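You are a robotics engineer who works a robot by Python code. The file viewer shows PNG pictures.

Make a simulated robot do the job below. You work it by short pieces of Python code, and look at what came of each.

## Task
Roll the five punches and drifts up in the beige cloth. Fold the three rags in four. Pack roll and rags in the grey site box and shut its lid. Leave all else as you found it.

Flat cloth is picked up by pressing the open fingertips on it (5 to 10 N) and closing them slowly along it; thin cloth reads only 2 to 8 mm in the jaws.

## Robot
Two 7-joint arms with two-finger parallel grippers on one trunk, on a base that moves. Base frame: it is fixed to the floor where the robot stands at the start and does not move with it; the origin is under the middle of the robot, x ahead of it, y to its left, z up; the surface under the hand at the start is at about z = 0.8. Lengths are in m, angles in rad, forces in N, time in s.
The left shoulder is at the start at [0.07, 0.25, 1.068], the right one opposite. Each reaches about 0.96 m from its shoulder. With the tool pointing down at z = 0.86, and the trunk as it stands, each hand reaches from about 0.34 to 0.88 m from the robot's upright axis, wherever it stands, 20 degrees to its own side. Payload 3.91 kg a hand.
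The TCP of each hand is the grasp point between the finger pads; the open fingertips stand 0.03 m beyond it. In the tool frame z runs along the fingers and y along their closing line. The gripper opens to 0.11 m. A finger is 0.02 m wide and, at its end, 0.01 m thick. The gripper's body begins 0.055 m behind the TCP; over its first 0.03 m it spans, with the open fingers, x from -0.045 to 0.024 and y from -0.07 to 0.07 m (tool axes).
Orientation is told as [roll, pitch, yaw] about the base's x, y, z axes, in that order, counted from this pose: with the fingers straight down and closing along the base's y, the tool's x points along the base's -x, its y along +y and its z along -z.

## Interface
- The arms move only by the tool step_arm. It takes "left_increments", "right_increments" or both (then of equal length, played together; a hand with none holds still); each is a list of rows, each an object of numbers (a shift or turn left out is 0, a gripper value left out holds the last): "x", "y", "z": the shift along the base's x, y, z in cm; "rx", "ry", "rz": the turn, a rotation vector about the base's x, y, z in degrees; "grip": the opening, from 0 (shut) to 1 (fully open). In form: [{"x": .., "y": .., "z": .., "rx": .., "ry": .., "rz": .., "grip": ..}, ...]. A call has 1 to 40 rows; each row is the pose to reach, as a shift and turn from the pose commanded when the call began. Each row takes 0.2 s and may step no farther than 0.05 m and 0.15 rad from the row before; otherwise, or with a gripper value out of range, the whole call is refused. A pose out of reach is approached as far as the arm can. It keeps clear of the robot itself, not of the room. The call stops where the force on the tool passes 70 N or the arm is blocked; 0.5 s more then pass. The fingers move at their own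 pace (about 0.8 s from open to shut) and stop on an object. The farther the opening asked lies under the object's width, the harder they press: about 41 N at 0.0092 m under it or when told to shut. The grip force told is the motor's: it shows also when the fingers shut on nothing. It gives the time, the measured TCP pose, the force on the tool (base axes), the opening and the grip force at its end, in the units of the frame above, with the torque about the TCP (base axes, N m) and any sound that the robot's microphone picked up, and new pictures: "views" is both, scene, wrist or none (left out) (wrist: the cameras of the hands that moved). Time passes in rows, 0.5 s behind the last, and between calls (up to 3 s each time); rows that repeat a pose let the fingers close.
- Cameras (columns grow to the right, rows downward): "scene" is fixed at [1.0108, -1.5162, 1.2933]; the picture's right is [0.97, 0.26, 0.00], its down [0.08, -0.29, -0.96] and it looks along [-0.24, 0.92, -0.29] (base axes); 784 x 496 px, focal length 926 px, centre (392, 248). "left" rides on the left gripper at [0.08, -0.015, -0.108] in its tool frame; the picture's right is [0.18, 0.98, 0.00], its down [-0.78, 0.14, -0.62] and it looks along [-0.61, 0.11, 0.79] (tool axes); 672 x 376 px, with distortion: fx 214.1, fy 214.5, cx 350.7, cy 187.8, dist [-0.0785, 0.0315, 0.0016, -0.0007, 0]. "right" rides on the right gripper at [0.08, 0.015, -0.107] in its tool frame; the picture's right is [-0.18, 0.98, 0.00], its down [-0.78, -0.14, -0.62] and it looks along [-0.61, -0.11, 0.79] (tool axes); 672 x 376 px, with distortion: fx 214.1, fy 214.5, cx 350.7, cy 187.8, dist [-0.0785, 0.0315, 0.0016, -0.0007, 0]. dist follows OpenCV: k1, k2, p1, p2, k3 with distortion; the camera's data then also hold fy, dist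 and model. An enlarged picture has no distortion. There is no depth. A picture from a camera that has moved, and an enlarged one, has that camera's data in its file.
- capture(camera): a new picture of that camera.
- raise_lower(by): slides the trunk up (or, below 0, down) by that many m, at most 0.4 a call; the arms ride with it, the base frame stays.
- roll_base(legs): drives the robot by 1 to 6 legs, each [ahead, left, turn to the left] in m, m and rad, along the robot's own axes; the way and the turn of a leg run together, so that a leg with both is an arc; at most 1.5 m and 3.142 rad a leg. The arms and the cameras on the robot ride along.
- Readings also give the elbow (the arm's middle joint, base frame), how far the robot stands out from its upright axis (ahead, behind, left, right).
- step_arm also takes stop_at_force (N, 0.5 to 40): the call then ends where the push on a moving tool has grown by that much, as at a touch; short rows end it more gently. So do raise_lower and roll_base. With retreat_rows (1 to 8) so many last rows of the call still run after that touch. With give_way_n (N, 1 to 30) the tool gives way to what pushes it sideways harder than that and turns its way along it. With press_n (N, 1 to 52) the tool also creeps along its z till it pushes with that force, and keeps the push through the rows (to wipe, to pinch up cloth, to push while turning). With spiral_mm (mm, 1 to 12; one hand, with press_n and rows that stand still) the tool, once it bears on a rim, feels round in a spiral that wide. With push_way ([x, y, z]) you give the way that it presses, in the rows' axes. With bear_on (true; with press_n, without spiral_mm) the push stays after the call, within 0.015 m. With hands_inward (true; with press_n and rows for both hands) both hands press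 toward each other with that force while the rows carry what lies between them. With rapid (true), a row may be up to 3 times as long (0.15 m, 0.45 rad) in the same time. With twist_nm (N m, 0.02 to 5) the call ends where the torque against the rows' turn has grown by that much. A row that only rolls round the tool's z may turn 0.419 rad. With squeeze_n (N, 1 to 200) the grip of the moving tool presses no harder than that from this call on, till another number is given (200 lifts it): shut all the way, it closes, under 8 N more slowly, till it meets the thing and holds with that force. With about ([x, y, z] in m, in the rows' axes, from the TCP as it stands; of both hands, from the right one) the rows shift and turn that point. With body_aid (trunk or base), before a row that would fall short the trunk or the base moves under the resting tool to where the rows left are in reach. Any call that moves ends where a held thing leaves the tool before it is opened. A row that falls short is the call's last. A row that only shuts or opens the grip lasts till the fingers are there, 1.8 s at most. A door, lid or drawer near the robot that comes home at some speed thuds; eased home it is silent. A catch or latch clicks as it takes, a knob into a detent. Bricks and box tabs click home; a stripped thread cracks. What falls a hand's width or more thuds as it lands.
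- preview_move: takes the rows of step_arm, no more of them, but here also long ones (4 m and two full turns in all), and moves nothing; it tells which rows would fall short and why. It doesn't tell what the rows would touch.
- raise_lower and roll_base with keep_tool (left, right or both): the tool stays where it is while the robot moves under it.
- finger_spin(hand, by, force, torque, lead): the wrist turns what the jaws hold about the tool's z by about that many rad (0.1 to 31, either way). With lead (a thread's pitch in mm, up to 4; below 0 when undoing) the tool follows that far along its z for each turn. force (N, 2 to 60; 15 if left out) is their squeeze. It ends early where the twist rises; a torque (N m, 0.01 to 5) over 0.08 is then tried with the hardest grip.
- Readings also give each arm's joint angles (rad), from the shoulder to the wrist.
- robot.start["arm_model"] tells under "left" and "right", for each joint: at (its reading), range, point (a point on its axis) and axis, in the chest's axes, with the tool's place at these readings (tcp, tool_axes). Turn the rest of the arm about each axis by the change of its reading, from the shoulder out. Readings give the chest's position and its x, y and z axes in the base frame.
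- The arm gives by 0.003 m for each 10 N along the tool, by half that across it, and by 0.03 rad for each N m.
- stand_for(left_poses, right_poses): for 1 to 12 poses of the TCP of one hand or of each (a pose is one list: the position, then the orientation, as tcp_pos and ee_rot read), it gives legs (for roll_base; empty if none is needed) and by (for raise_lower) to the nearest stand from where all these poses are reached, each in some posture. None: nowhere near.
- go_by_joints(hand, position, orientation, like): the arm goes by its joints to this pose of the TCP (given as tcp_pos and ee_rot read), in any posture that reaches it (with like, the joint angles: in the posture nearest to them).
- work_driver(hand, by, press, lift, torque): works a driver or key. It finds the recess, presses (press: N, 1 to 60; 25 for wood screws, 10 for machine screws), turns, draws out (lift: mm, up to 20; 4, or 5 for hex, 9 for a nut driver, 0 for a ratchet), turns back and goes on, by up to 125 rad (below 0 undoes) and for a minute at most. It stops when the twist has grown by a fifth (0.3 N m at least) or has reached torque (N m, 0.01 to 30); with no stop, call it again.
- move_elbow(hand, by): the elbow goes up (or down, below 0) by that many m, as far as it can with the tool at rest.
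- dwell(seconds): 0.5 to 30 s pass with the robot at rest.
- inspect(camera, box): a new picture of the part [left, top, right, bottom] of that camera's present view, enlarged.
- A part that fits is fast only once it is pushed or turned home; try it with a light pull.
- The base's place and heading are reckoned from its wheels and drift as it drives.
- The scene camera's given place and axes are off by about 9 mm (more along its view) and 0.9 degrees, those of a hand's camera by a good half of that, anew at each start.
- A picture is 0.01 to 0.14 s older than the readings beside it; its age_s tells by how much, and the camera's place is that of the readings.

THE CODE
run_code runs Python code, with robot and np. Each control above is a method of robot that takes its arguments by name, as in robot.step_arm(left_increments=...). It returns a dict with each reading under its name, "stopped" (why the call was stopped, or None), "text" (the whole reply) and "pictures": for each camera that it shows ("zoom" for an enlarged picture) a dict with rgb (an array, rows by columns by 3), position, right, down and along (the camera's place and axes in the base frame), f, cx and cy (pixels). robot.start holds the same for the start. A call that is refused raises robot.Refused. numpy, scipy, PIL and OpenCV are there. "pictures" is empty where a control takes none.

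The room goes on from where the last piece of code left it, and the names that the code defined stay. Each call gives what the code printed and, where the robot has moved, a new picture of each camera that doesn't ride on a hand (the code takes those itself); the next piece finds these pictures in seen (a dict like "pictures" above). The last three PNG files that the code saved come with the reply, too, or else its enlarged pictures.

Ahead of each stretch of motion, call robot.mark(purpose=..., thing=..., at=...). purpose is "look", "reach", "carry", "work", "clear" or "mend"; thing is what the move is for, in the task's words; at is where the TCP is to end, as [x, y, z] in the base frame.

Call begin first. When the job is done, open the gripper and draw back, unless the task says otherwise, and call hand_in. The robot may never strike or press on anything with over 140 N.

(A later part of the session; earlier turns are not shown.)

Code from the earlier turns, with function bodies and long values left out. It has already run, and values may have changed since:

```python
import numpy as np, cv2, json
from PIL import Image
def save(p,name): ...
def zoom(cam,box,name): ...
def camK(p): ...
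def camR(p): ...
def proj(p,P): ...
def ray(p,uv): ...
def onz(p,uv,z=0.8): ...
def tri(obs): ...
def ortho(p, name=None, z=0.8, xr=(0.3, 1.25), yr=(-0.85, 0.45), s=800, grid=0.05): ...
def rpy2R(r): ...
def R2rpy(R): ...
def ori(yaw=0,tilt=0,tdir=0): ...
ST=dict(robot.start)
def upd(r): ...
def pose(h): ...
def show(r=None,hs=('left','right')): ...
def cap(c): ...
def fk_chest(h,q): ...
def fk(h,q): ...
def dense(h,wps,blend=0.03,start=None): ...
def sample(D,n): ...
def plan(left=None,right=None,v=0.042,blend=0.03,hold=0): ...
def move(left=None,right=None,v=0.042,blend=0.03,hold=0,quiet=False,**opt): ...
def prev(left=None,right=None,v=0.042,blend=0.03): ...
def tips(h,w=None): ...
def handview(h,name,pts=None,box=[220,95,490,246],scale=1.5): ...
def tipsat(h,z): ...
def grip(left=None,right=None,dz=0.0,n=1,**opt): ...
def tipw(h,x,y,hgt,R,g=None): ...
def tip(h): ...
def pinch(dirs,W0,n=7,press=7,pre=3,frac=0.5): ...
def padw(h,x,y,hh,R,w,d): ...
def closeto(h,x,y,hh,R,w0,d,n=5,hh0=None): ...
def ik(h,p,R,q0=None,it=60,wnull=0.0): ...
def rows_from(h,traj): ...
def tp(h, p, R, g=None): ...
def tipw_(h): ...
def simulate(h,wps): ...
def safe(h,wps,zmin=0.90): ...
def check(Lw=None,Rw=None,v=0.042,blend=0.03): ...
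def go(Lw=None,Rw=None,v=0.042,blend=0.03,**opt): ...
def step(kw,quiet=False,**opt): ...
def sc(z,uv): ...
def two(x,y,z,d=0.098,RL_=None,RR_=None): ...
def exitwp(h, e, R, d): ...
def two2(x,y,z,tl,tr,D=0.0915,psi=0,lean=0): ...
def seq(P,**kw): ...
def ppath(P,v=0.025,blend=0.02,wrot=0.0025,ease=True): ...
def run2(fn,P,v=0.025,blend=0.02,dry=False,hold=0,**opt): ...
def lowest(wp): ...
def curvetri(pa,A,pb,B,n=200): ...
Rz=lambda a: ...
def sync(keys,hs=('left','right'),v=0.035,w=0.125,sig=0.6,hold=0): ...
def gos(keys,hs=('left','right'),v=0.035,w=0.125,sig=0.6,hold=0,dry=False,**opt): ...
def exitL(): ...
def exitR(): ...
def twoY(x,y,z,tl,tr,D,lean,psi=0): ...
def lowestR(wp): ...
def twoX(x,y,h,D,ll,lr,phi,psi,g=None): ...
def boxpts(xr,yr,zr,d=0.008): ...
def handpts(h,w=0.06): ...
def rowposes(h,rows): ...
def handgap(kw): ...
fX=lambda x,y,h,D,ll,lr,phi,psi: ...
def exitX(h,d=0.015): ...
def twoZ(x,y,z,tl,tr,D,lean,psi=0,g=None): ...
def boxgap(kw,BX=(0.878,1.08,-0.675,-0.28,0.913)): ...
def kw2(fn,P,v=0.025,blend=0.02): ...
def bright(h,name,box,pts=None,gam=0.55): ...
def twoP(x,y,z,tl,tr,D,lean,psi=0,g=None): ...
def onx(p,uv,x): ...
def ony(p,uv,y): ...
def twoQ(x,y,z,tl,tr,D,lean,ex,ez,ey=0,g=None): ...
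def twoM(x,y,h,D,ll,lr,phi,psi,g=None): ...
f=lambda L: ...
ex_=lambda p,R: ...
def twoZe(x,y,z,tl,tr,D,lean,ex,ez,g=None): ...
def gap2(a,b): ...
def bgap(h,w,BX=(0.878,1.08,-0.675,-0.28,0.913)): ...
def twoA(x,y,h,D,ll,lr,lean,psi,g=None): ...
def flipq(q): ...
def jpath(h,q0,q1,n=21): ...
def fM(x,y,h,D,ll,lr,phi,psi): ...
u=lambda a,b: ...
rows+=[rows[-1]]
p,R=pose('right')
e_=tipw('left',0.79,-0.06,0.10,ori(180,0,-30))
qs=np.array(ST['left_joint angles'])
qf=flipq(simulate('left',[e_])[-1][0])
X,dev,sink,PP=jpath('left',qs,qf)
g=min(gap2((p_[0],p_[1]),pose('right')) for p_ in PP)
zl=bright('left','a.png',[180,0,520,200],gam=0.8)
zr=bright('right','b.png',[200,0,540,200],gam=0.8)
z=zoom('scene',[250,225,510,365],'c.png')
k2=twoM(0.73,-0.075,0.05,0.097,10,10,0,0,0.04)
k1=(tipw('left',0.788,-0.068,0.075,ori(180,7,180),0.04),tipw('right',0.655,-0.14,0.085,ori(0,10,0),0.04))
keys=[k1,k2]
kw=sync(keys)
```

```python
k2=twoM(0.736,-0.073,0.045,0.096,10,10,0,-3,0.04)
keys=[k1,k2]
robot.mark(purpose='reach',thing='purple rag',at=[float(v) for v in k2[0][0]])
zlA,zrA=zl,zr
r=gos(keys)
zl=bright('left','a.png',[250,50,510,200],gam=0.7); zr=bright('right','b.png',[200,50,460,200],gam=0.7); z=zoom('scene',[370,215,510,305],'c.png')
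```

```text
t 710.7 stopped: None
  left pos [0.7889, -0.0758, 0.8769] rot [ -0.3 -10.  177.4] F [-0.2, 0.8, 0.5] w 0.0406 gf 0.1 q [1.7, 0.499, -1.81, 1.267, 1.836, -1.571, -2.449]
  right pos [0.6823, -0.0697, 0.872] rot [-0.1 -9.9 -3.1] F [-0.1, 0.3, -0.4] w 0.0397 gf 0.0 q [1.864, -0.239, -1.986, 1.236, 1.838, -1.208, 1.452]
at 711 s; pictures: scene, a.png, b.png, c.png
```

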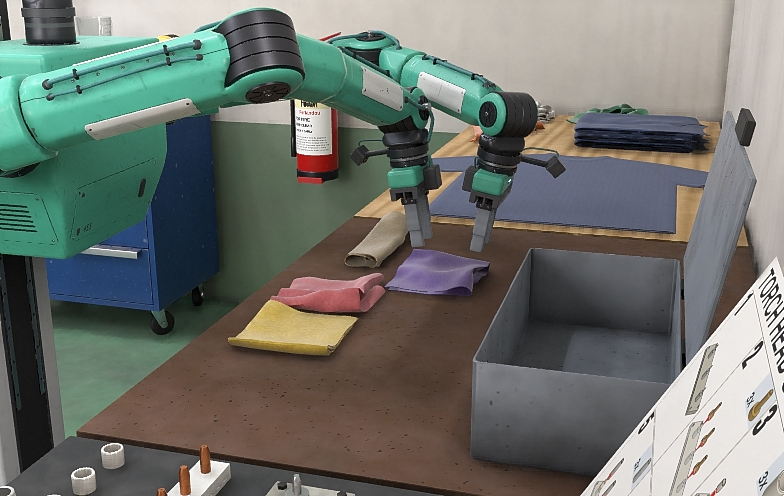

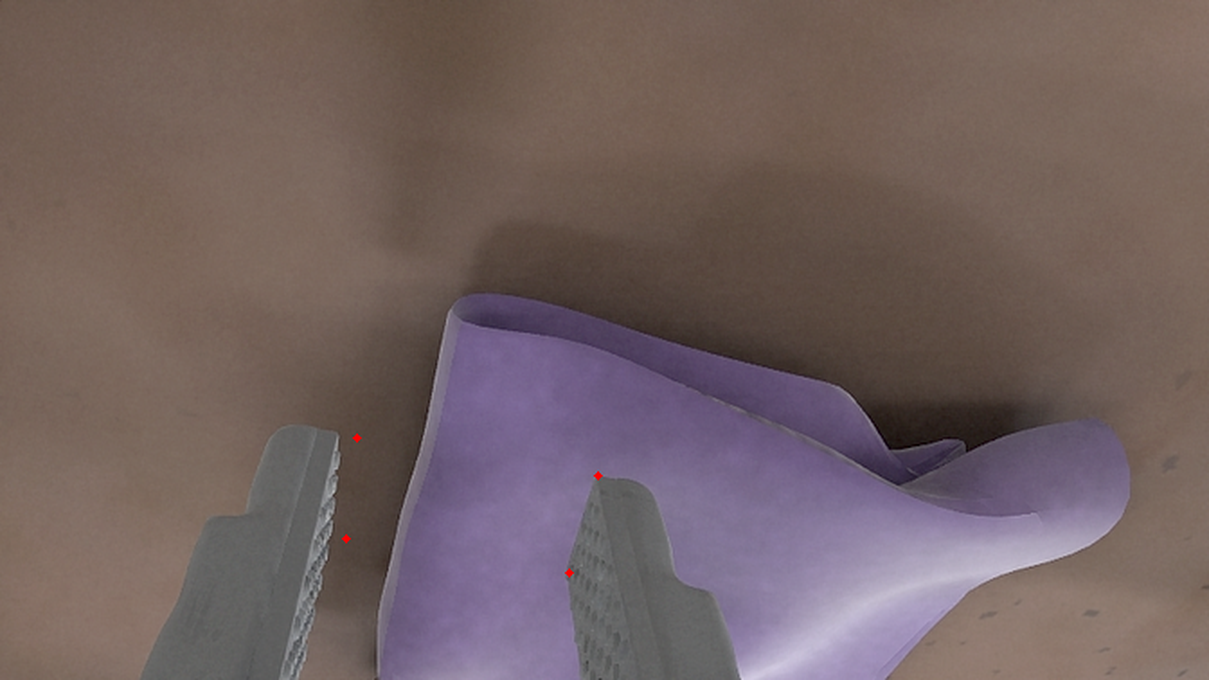

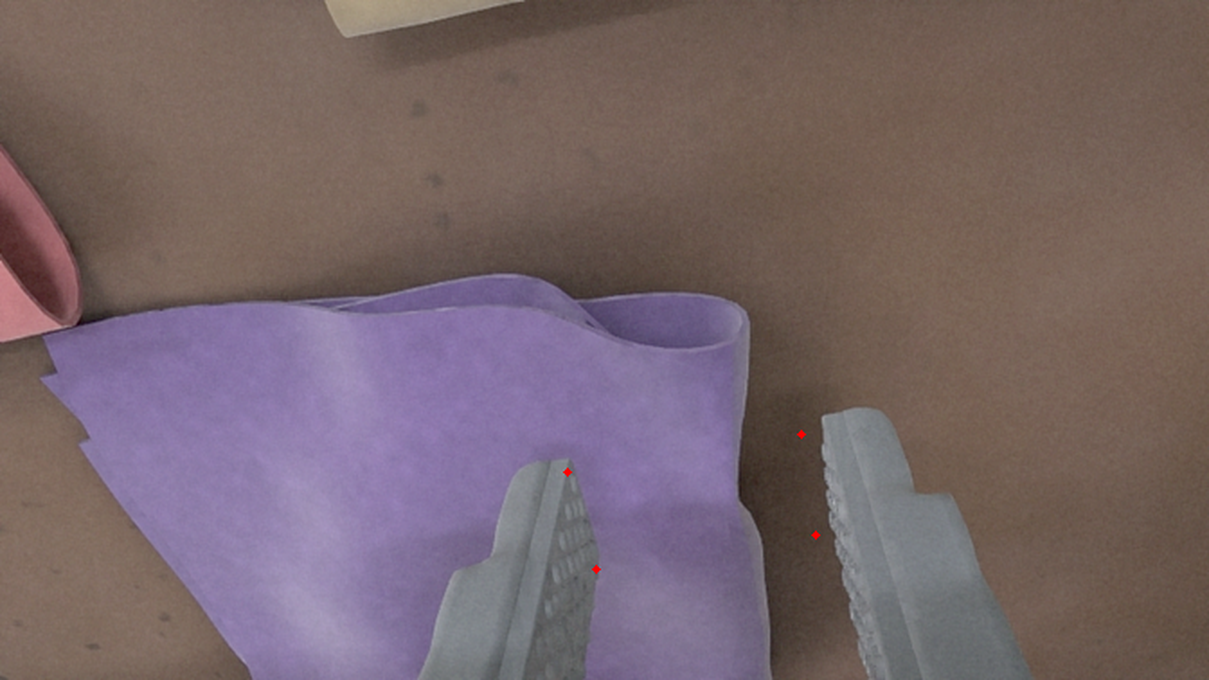

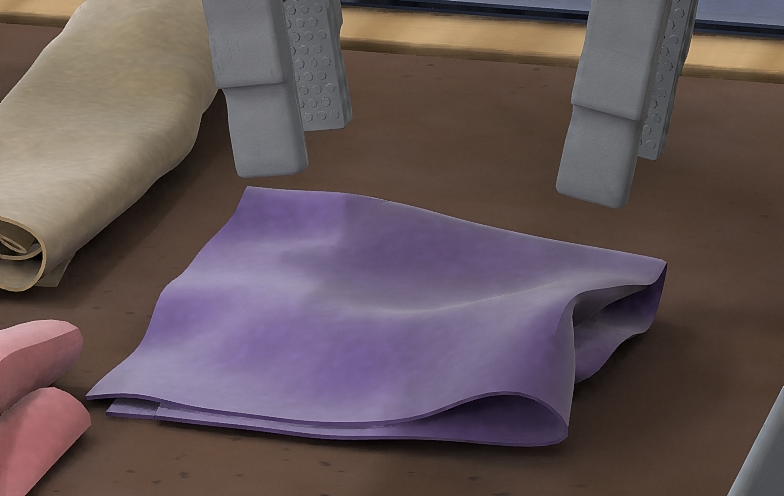

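```python
print('inner apex',onz(zr,u(600,330),0.808),'front',onz(zr,u(748,315),0.812),'edges',onz(zr,np.array([u(500,275),u(500,305),u(340,305),u(45,335),u(41,378),u(80,444)]),0.808))
print('fold side',onz(zl,np.array([u(610,350),u(750,410),u(900,487)]),0.822),onz(zl,np.array([u(660,340),u(835,385)]),0.806))
k1=(tipw('left',0.80,0.02,0.10,ori(185,8,200),0.05),tipw('right',0.70,-0.10,0.07,ori(20,6,0),0.08))
k2=(tipw('left',0.70,0.17,0.15,ori(215,0,0),0.09),tipw('right',0.733,-0.118,0.05,ori(88,0,0),0.08))
keys=[k1,k2]; kw=sync(keys); print(handgap(kw)); gos(keys,dry=True); print(safe('right',[k[1] for k in keys]))
```

```text
inner apex [[ 0.6706 -0.083   0.808 ]] front [[ 0.6722 -0.0555  0.812 ]] edges [[ 0.656  -0.0968  0.808 ]
 [ 0.6614 -0.099   0.808 ]
 [ 0.6543 -0.1268  0.808 ]
 [ 0.6465 -0.1816  0.808 ]
 [ 0.654  -0.1889  0.808 ]
 [ 0.6689 -0.1926  0.808 ]]
fold side [[ 0.8024 -0.0975  0.822 ]
 [ 0.7941 -0.1263  0.822 ]
 [ 0.7812 -0.1619  0.822 ]] [[ 0.7968 -0.11    0.806 ]
 [ 0.7923 -0.1474  0.806 ]]
[0.019 0.02  0.034 0.056 0.06  0.061 0.065 0.073 0.083 0.096 0.112 0.128 0.146 0.162 0.168]
15 rows every row is in reach [(True, np.float64(1.112)), (True, np.float64(1.126))]
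(True, np.float64(1.126), array([ 1.72, -0.14, -1.84,  1.05,  1.84, -1.4 , -0.39]), 0.0)
at 711 s; pictures: scene
```

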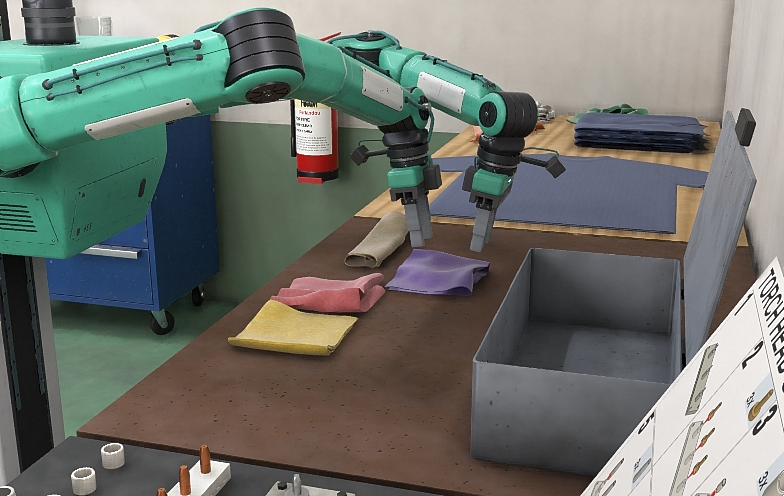

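```python
k1=(tipw('left',0.80,0.03,0.10,ori(195,8,200),0.05),tipw('right',0.70,-0.10,0.07,ori(20,6,0),0.08))
k2=(tipw('left',0.66,0.17,0.15,ori(265,0,0),0.09),tipw('right',0.731,-0.118,0.05,ori(86,0,0),0.08))
keys=[k1,k2]; kw=sync(keys); print(handgap(kw).min())
robot.mark(purpose='reach',thing='purple rag',at=[float(v) for v in k2[1][0]])
r=gos(keys)
pr=cap('right'); zr=bright('right','b.png',[190,20,490,200],gam=0.7)
o=ortho(pr,'c.png',0.808,(0.62,0.84),(-0.24,-0.02),3000,0.02)
```

```text
0.02
t 714.2 stopped: None
  left pos [0.6596, 0.1704, 0.982] rot [ -0.1   0.3 -95.2] F [0.0, 0.4, 0.1] w 0.0896 gf 0.0 q [2.026, 1.18, -1.883, 1.749, 1.749, -1.651, -1.11]
  right pos [0.7316, -0.1187, 0.8788] rot [ 0.  -0.2 86. ] F [-0.2, 0.6, -0.4] w 0.0797 gf 0.1 q [1.73, -0.129, -1.836, 1.079, 1.847, -1.391, -0.34]
at 714 s; pictures: scene, b.png, c.png
```

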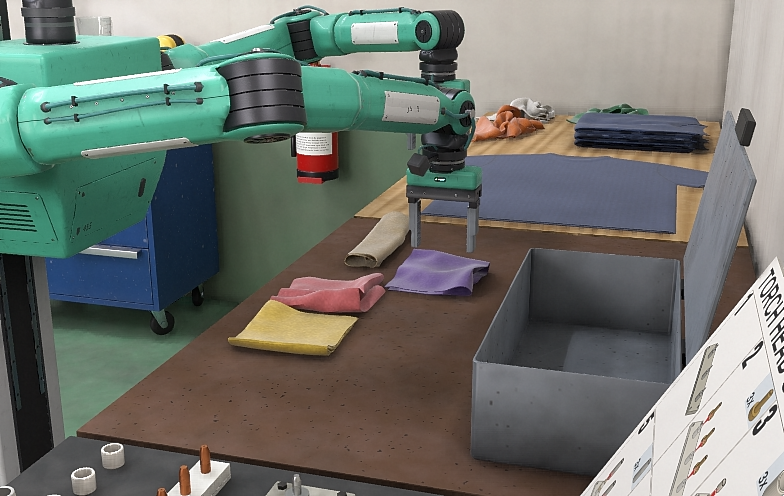

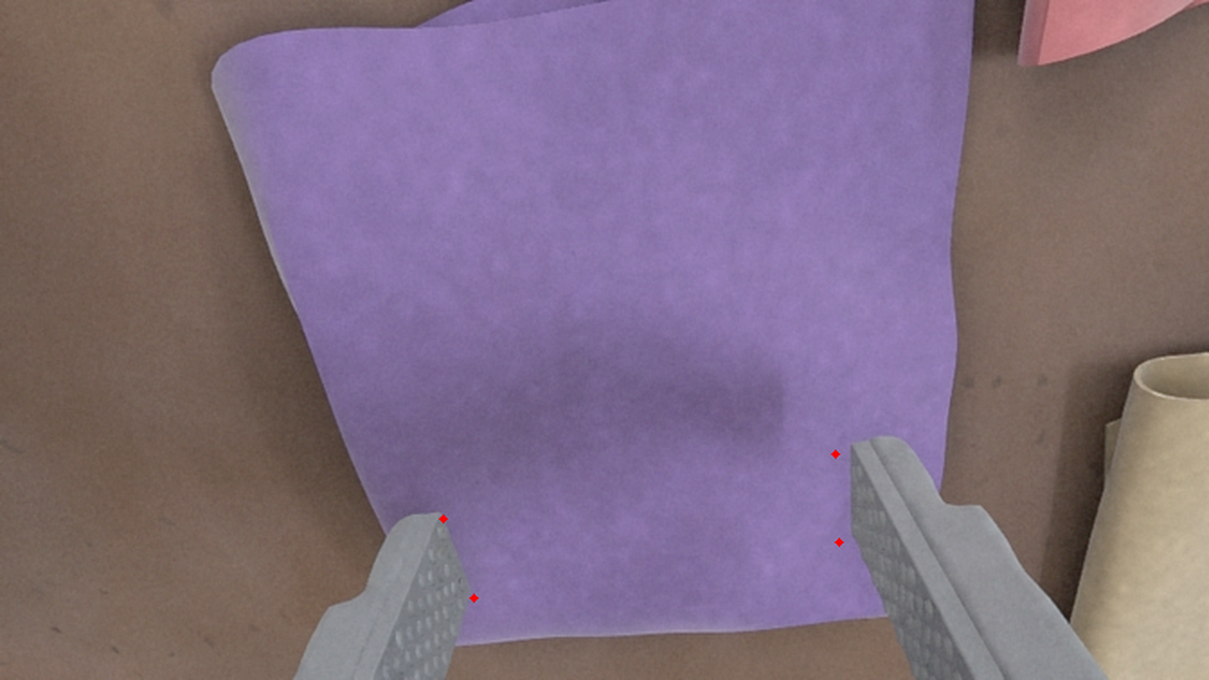

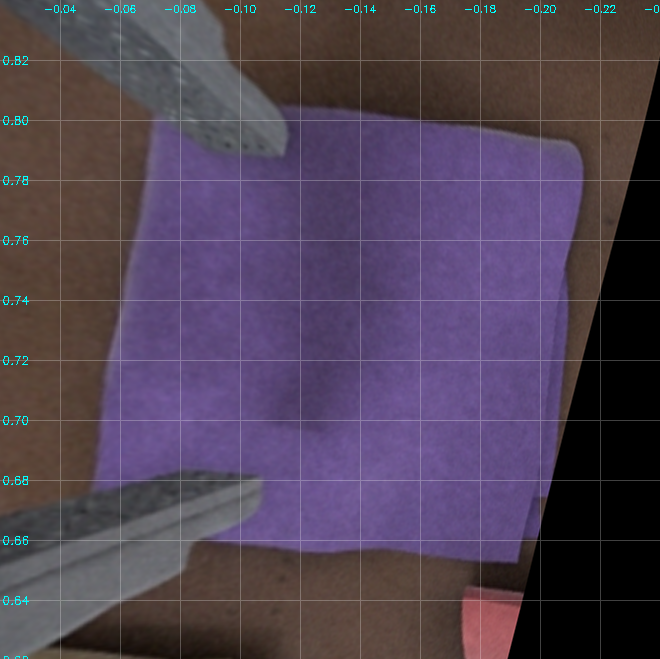

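```python
w=tipw('right',0.729,-0.124,0.011,ori(84,0,0),0.08)
robot.mark(purpose='reach',thing='purple rag',at=[float(v) for v in w[0]])
r=gos([(w,)],('right',),v=0.02)
r=pinch({'right':(1,0)},0.08,n=6,press=8,pre=3,frac=0)
zr=bright('right','b.png',[200,10,500,200],gam=0.7); z=zoom('scene',[370,215,510,305],'c.png')
```

```text
t 715.4 stopped: None
  right pos [0.7289, -0.1237, 0.8392] rot [ 0.2  0.  84.2] F [-0.1, 0.6, -0.4] w 0.0797 gf 0.1 q [1.672, -0.12, -1.861, 1.096, 1.803, -1.349, -0.295]
t 719.1 stopped: stopped in row 7 (right hand): the held thing left the tool; the commanded pose is now the measured one
  right pos [0.7293, -0.1236, 0.8345] rot [ 0.3 -0.1 84.1] F [-0.3, 0.5, 1.9] w 0.0264 gf 0.7 q [1.66, -0.12, -1.855, 1.091, 1.792, -1.351, -0.297]
at 719 s; pictures: scene, b.png, c.png
```

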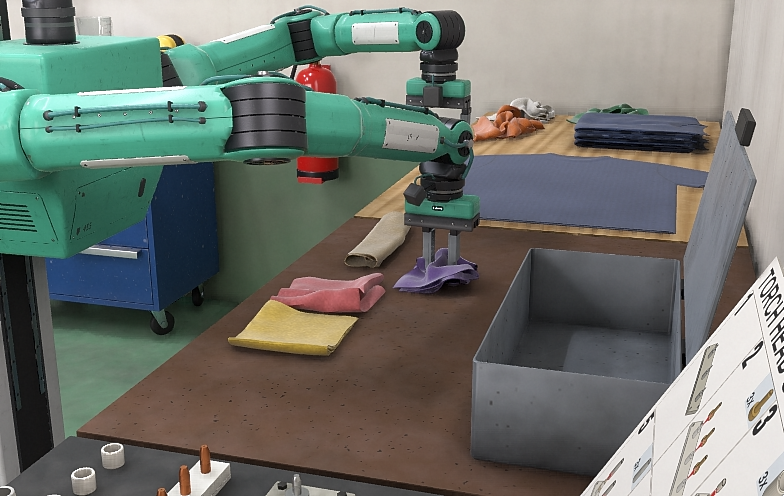

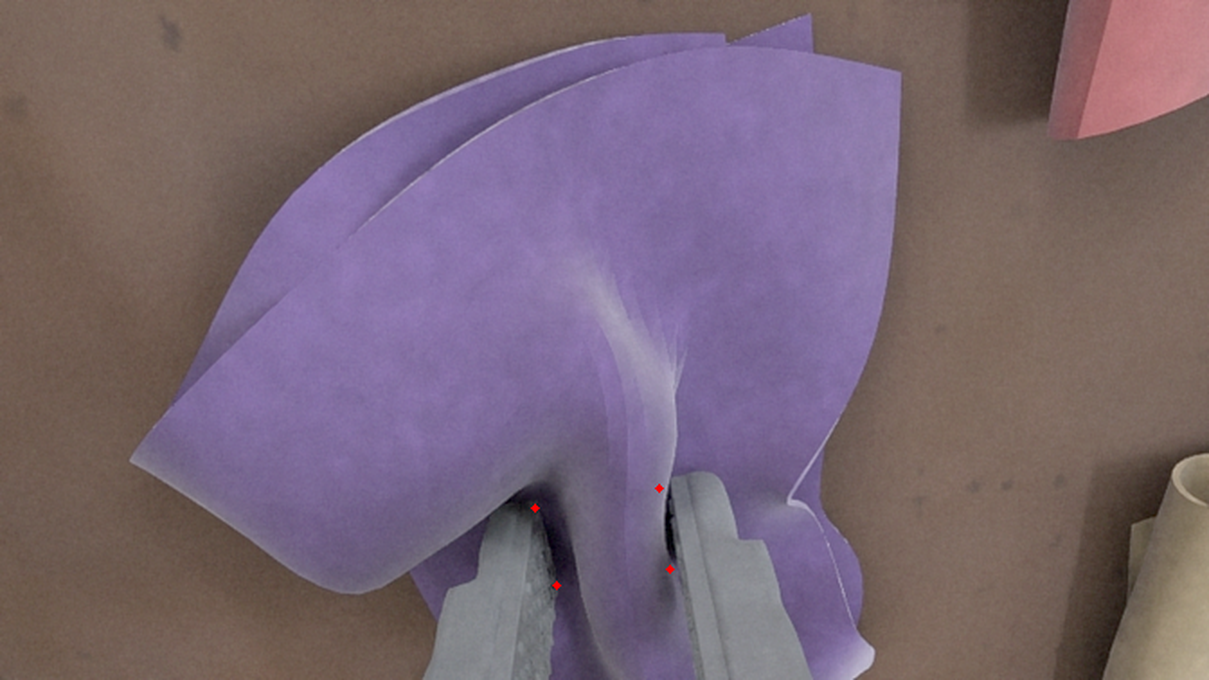

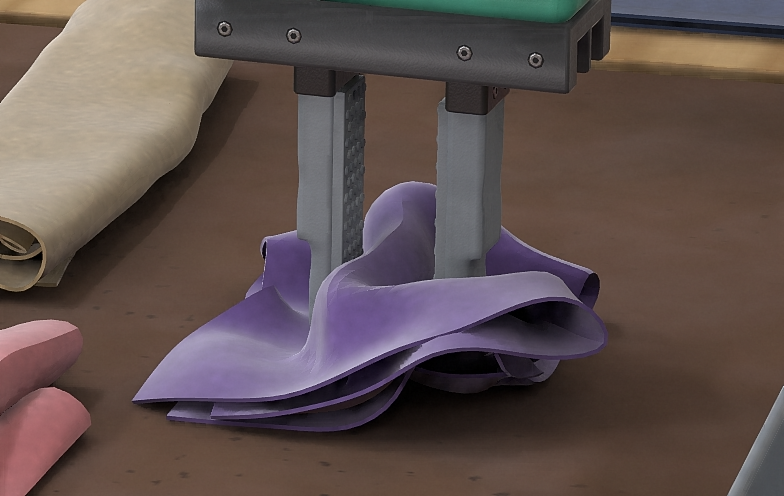

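```python
robot.mark(purpose='reach',thing='purple rag',at=[0.729,-0.124,0.834])
r=pinch({'right':(1,0)},0.0264,n=2,press=7,pre=1,frac=0)
zr=bright('right','a.png',[200,10,500,200],gam=0.7)
p,R=pose('right')
robot.mark(purpose='carry',thing='purple rag',at=[float(v) for v in p+[0,0,0.035]])
r=gos([((p+[0,0,0.035],R,0.0),)],('right',),v=0.015)
zr=bright('right','b.png',[200,10,500,200],gam=0.7); z=zoom('scene',[370,215,510,305],'c.png')
```

```text
t 725.2 stopped: None
  right pos [0.7299, -0.1238, 0.8343] rot [ 0.  -0.1 84.1] F [0.7, -0.4, 7.2] w 0.0087 gf 10.7 q [1.66, -0.122, -1.855, 1.089, 1.787, -1.349, -0.295]
t 726.6 stopped: None
  right pos [0.7294, -0.1228, 0.8668] rot [ 0.2  0.  84.1] F [-0.3, 0.4, -0.9] w 0.0071 gf 4.5 q [1.696, -0.115, -1.815, 1.096, 1.805, -1.398, -0.295]
at 727 s; pictures: scene, a.png, b.png, c.png
```

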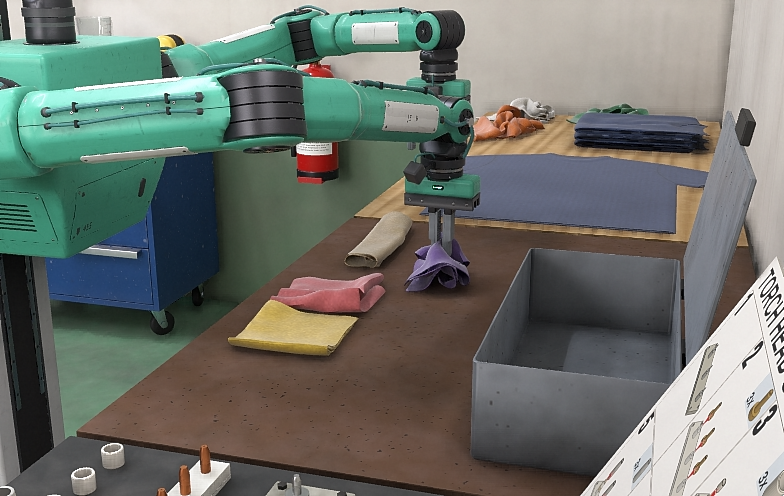

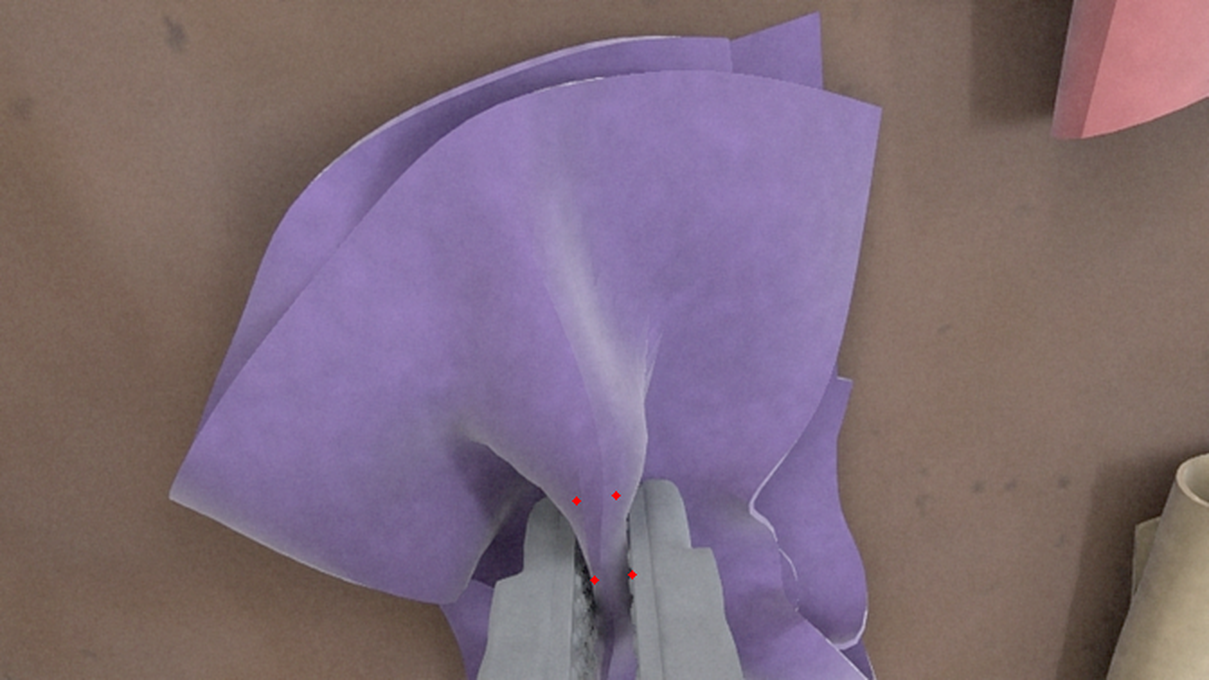

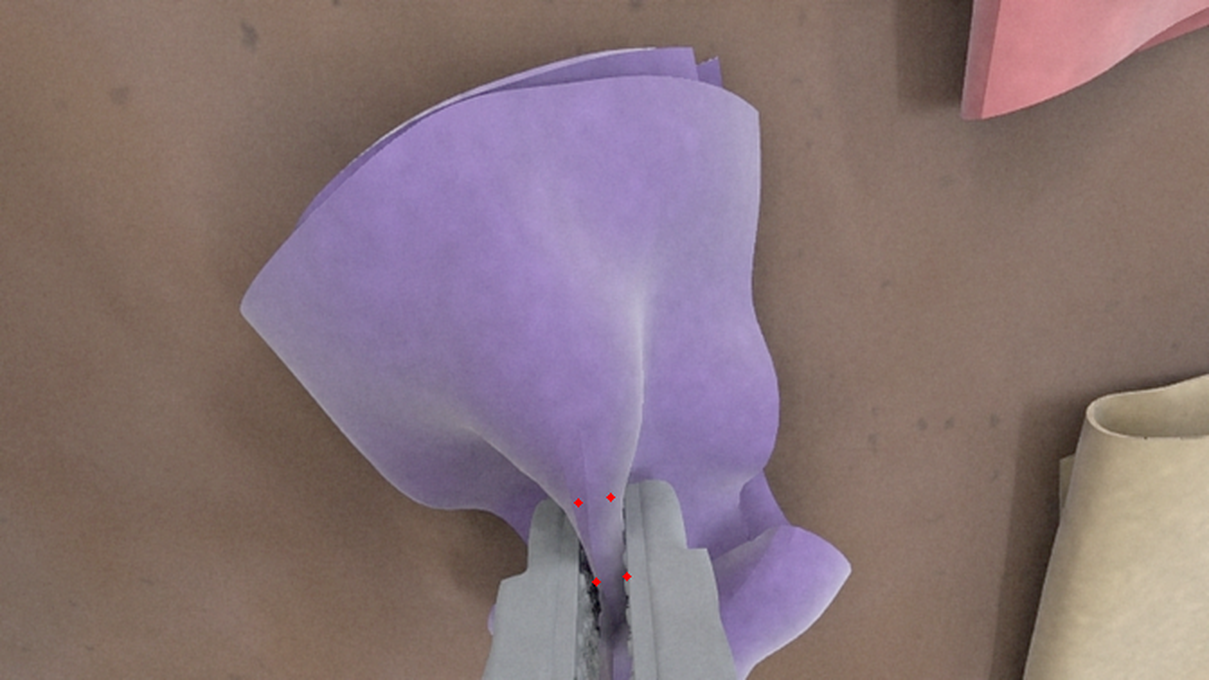

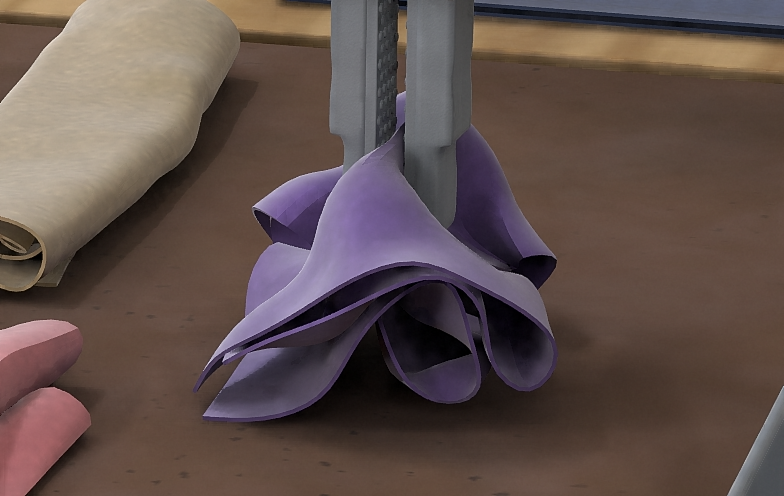

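```python
p,R=pose('right')
robot.mark(purpose='mend',thing='purple rag',at=[0.7294,-0.1235,0.835])
r=gos([((np.array([0.7294,-0.1235,0.837]),R,0.0),)],('right',),v=0.012)
z=zoom('scene',[370,215,510,305],'a.png')
rows=[dict(grip=0.0)]*2+[dict(grip=w/0.11) for w in(0.02,0.033,0.046,0.058,0.07,0.08)]+[dict(grip=0.08/0.11)]
r=step({'right_increments':rows},press_n=7)
zr=bright('right','b.png',[200,10,500,200],gam=0.7); z=zoom('scene',[370,215,510,305],'c.png')
```

```text
t 728.0 stopped: None
  right pos [0.7296, -0.1243, 0.8373] rot [ 0.2  0.  84.1] F [-0.5, 0.3, 0.6] w 0.0074 gf 5.4 q [1.663, -0.119, -1.848, 1.094, 1.789, -1.356, -0.295]
t 758.8 stopped: None
  right pos [0.7295, -0.1244, 0.8365] rot [ 0.3  0.  84.1] F [-0.2, 0.6, -0.5] w 0.0803 gf 0.2 q [1.658, -0.119, -1.845, 1.093, 1.784, -1.36, -0.295]
at 759 s; pictures: scene, a.png, b.png, c.png
```

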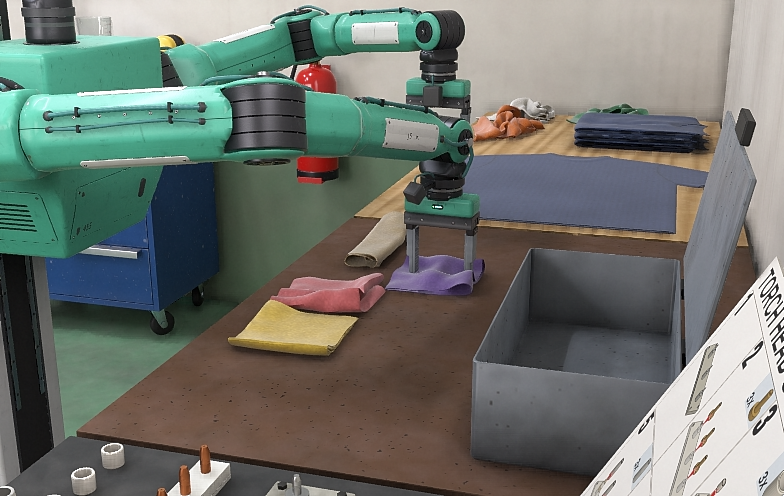

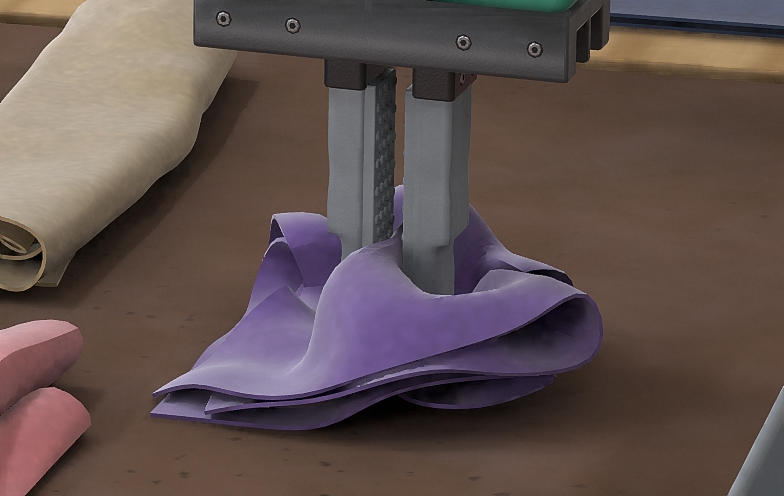

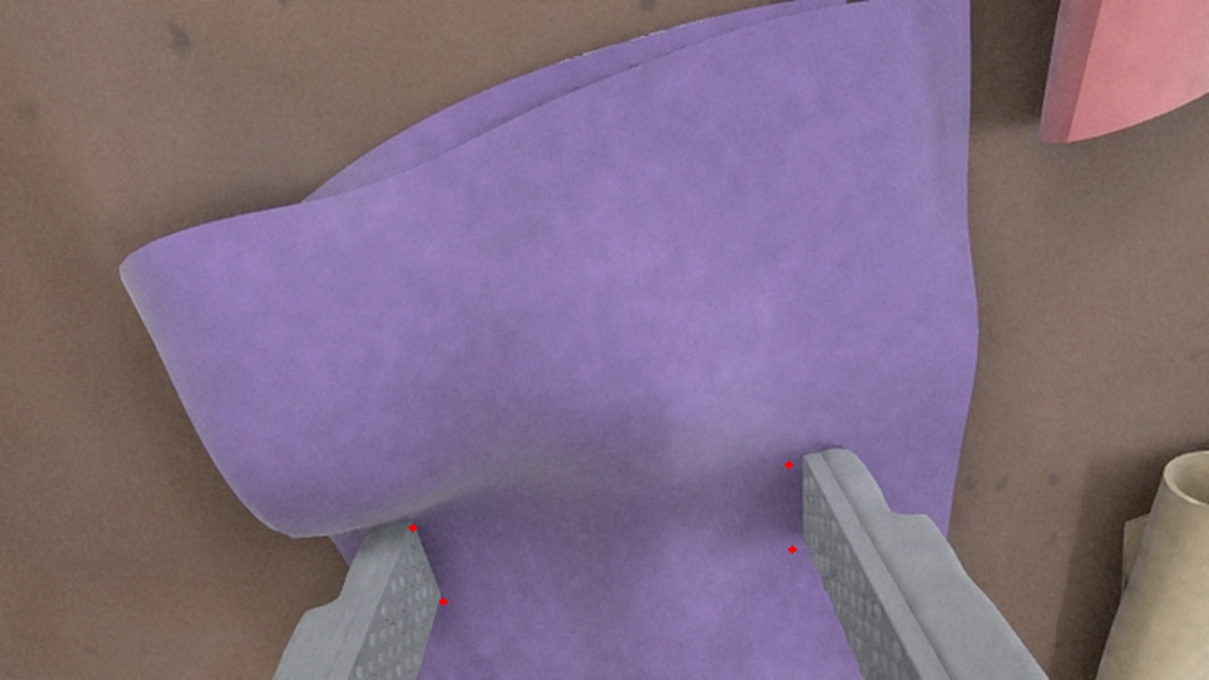

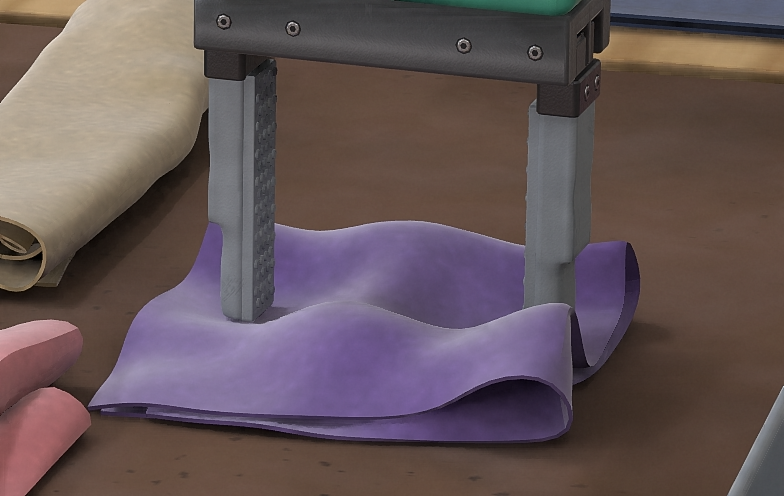

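```python
pl=cap('left'); ps=cap('scene')
Image.fromarray(pl['rgb']).resize((1344,752),Image.LANCZOS).save('a.png')
zb=zoom('scene',[460,230,720,490],'b.png')
Image.fromarray(np.hstack([ortho(pl,None,0.80,(0.40,0.60),(-0.72,0.25),1400,0.02)])).save('c.png')
for xs in(0.98,1.0,1.03,1.08):
    a,b=twoM(xs,-0.4,0.01,0.088,12,12,0,90)
    print(xs,robot.stand_for(left_poses=[[*map(float,a[0]),*map(float,R2rpy(a[1]))]],right_poses=[[*map(float,b[0]),*map(float,R2rpy(b[1]))]])['text'])
```

```text
0.98 legs: [[0.3, 0.0, 0.0]]
by: 0.1
1.0 legs: [[0.3, 0.0, 0.0]]
by: 0.1
1.03 legs: [[0.375, 0.0, 0.0]]
by: 0.1
1.08 legs: [[0.375, 0.0, 0.0]]
by: 0.1
at 759 s; pictures: scene, a.png, b.png, c.png
```

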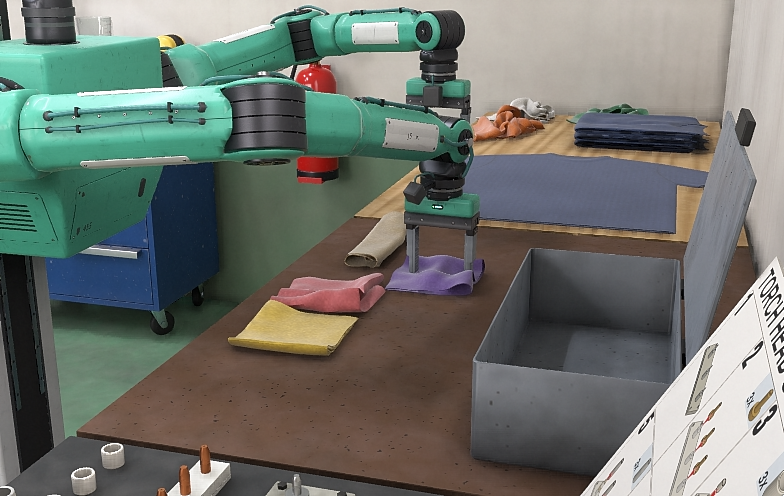

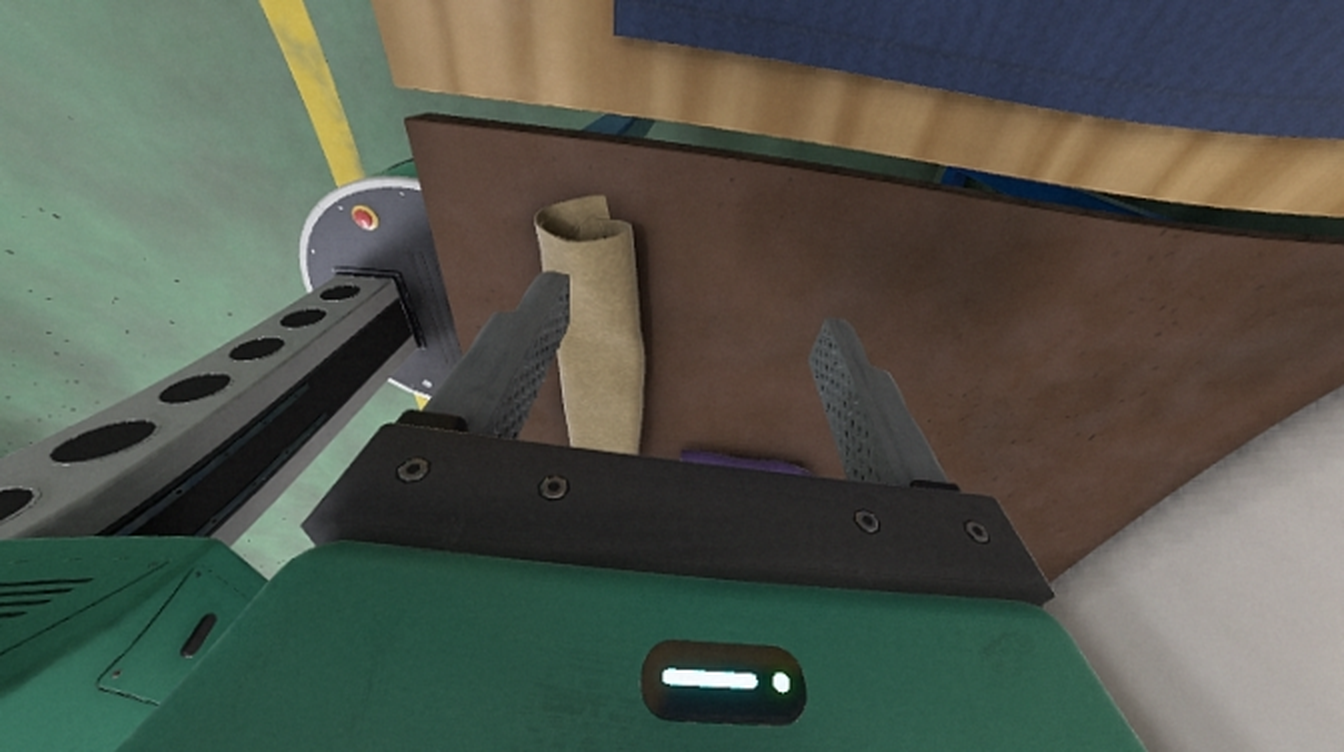

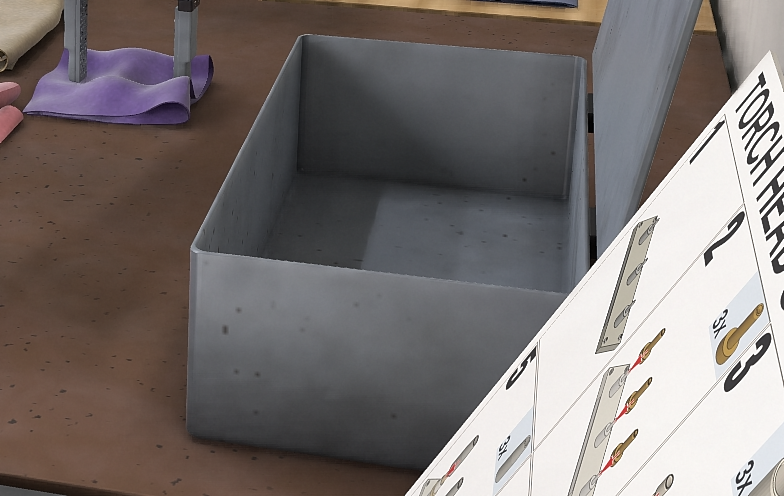

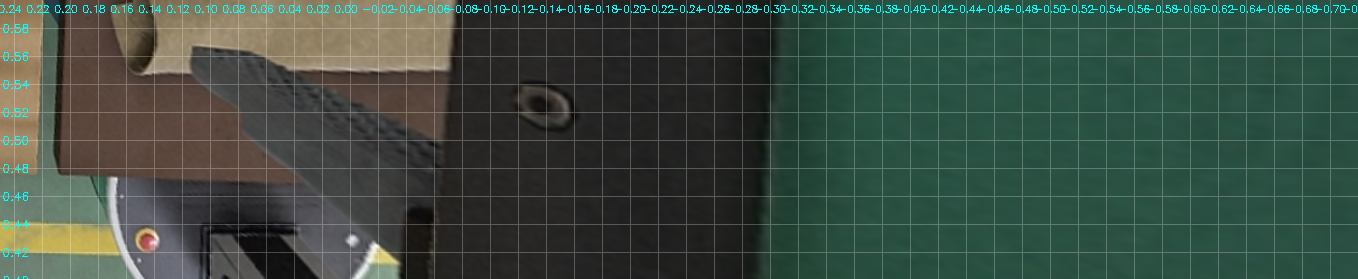

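```python
p,R=pose('right')
k1=(tipw('left',0.70,0.09,0.12,ori(264,6,-96),0.08),(p+[0,-0.003,0.032],R,0.08))
k2=twoM(0.729,-0.133,0.045,0.089,12,12,0,84,0.08)
keys=[k1,k2]; kw=sync(keys); print(handgap(kw))
if handgap(kw).min()>0.014:
    robot.mark(purpose='reach',thing='purple rag',at=[float(v) for v in k2[0][0]])
    r=gos(keys)
    pl=cap('left'); pr=cap('right')
    Image.fromarray(np.hstack([ortho(q,None,0.808,(0.62,0.84),(-0.24,-0.02),3000,0.02) for q in(pl,pr)])).save('c.png')
    zl=bright('left','a.png',[200,40,500,210],gam=0.7); zr=bright('right','b.png',[200,40,500,210],gam=0.7)
```

```text
[0.181 0.158 0.133 0.109 0.091 0.075 0.058 0.041 0.026 0.019]
t 761.9 stopped: None
  left pos [0.734, -0.0828, 0.8766] rot [  0.  -12.1 -96. ] F [-0.1, 1.1, 0.4] w 0.0794 gf 0.0 q [1.751, 0.71, -1.848, 1.625, 1.852, -1.257, -0.826]
  right pos [0.7234, -0.1825, 0.8725] rot [  0.  -12.1  84.1] F [-0.2, 0.4, -0.4] w 0.0803 gf 0.0 q [1.689, 0.15, -1.77, 1.395, 1.772, -1.208, -0.264]
at 762 s; pictures: scene, c.png, a.png, b.png
```

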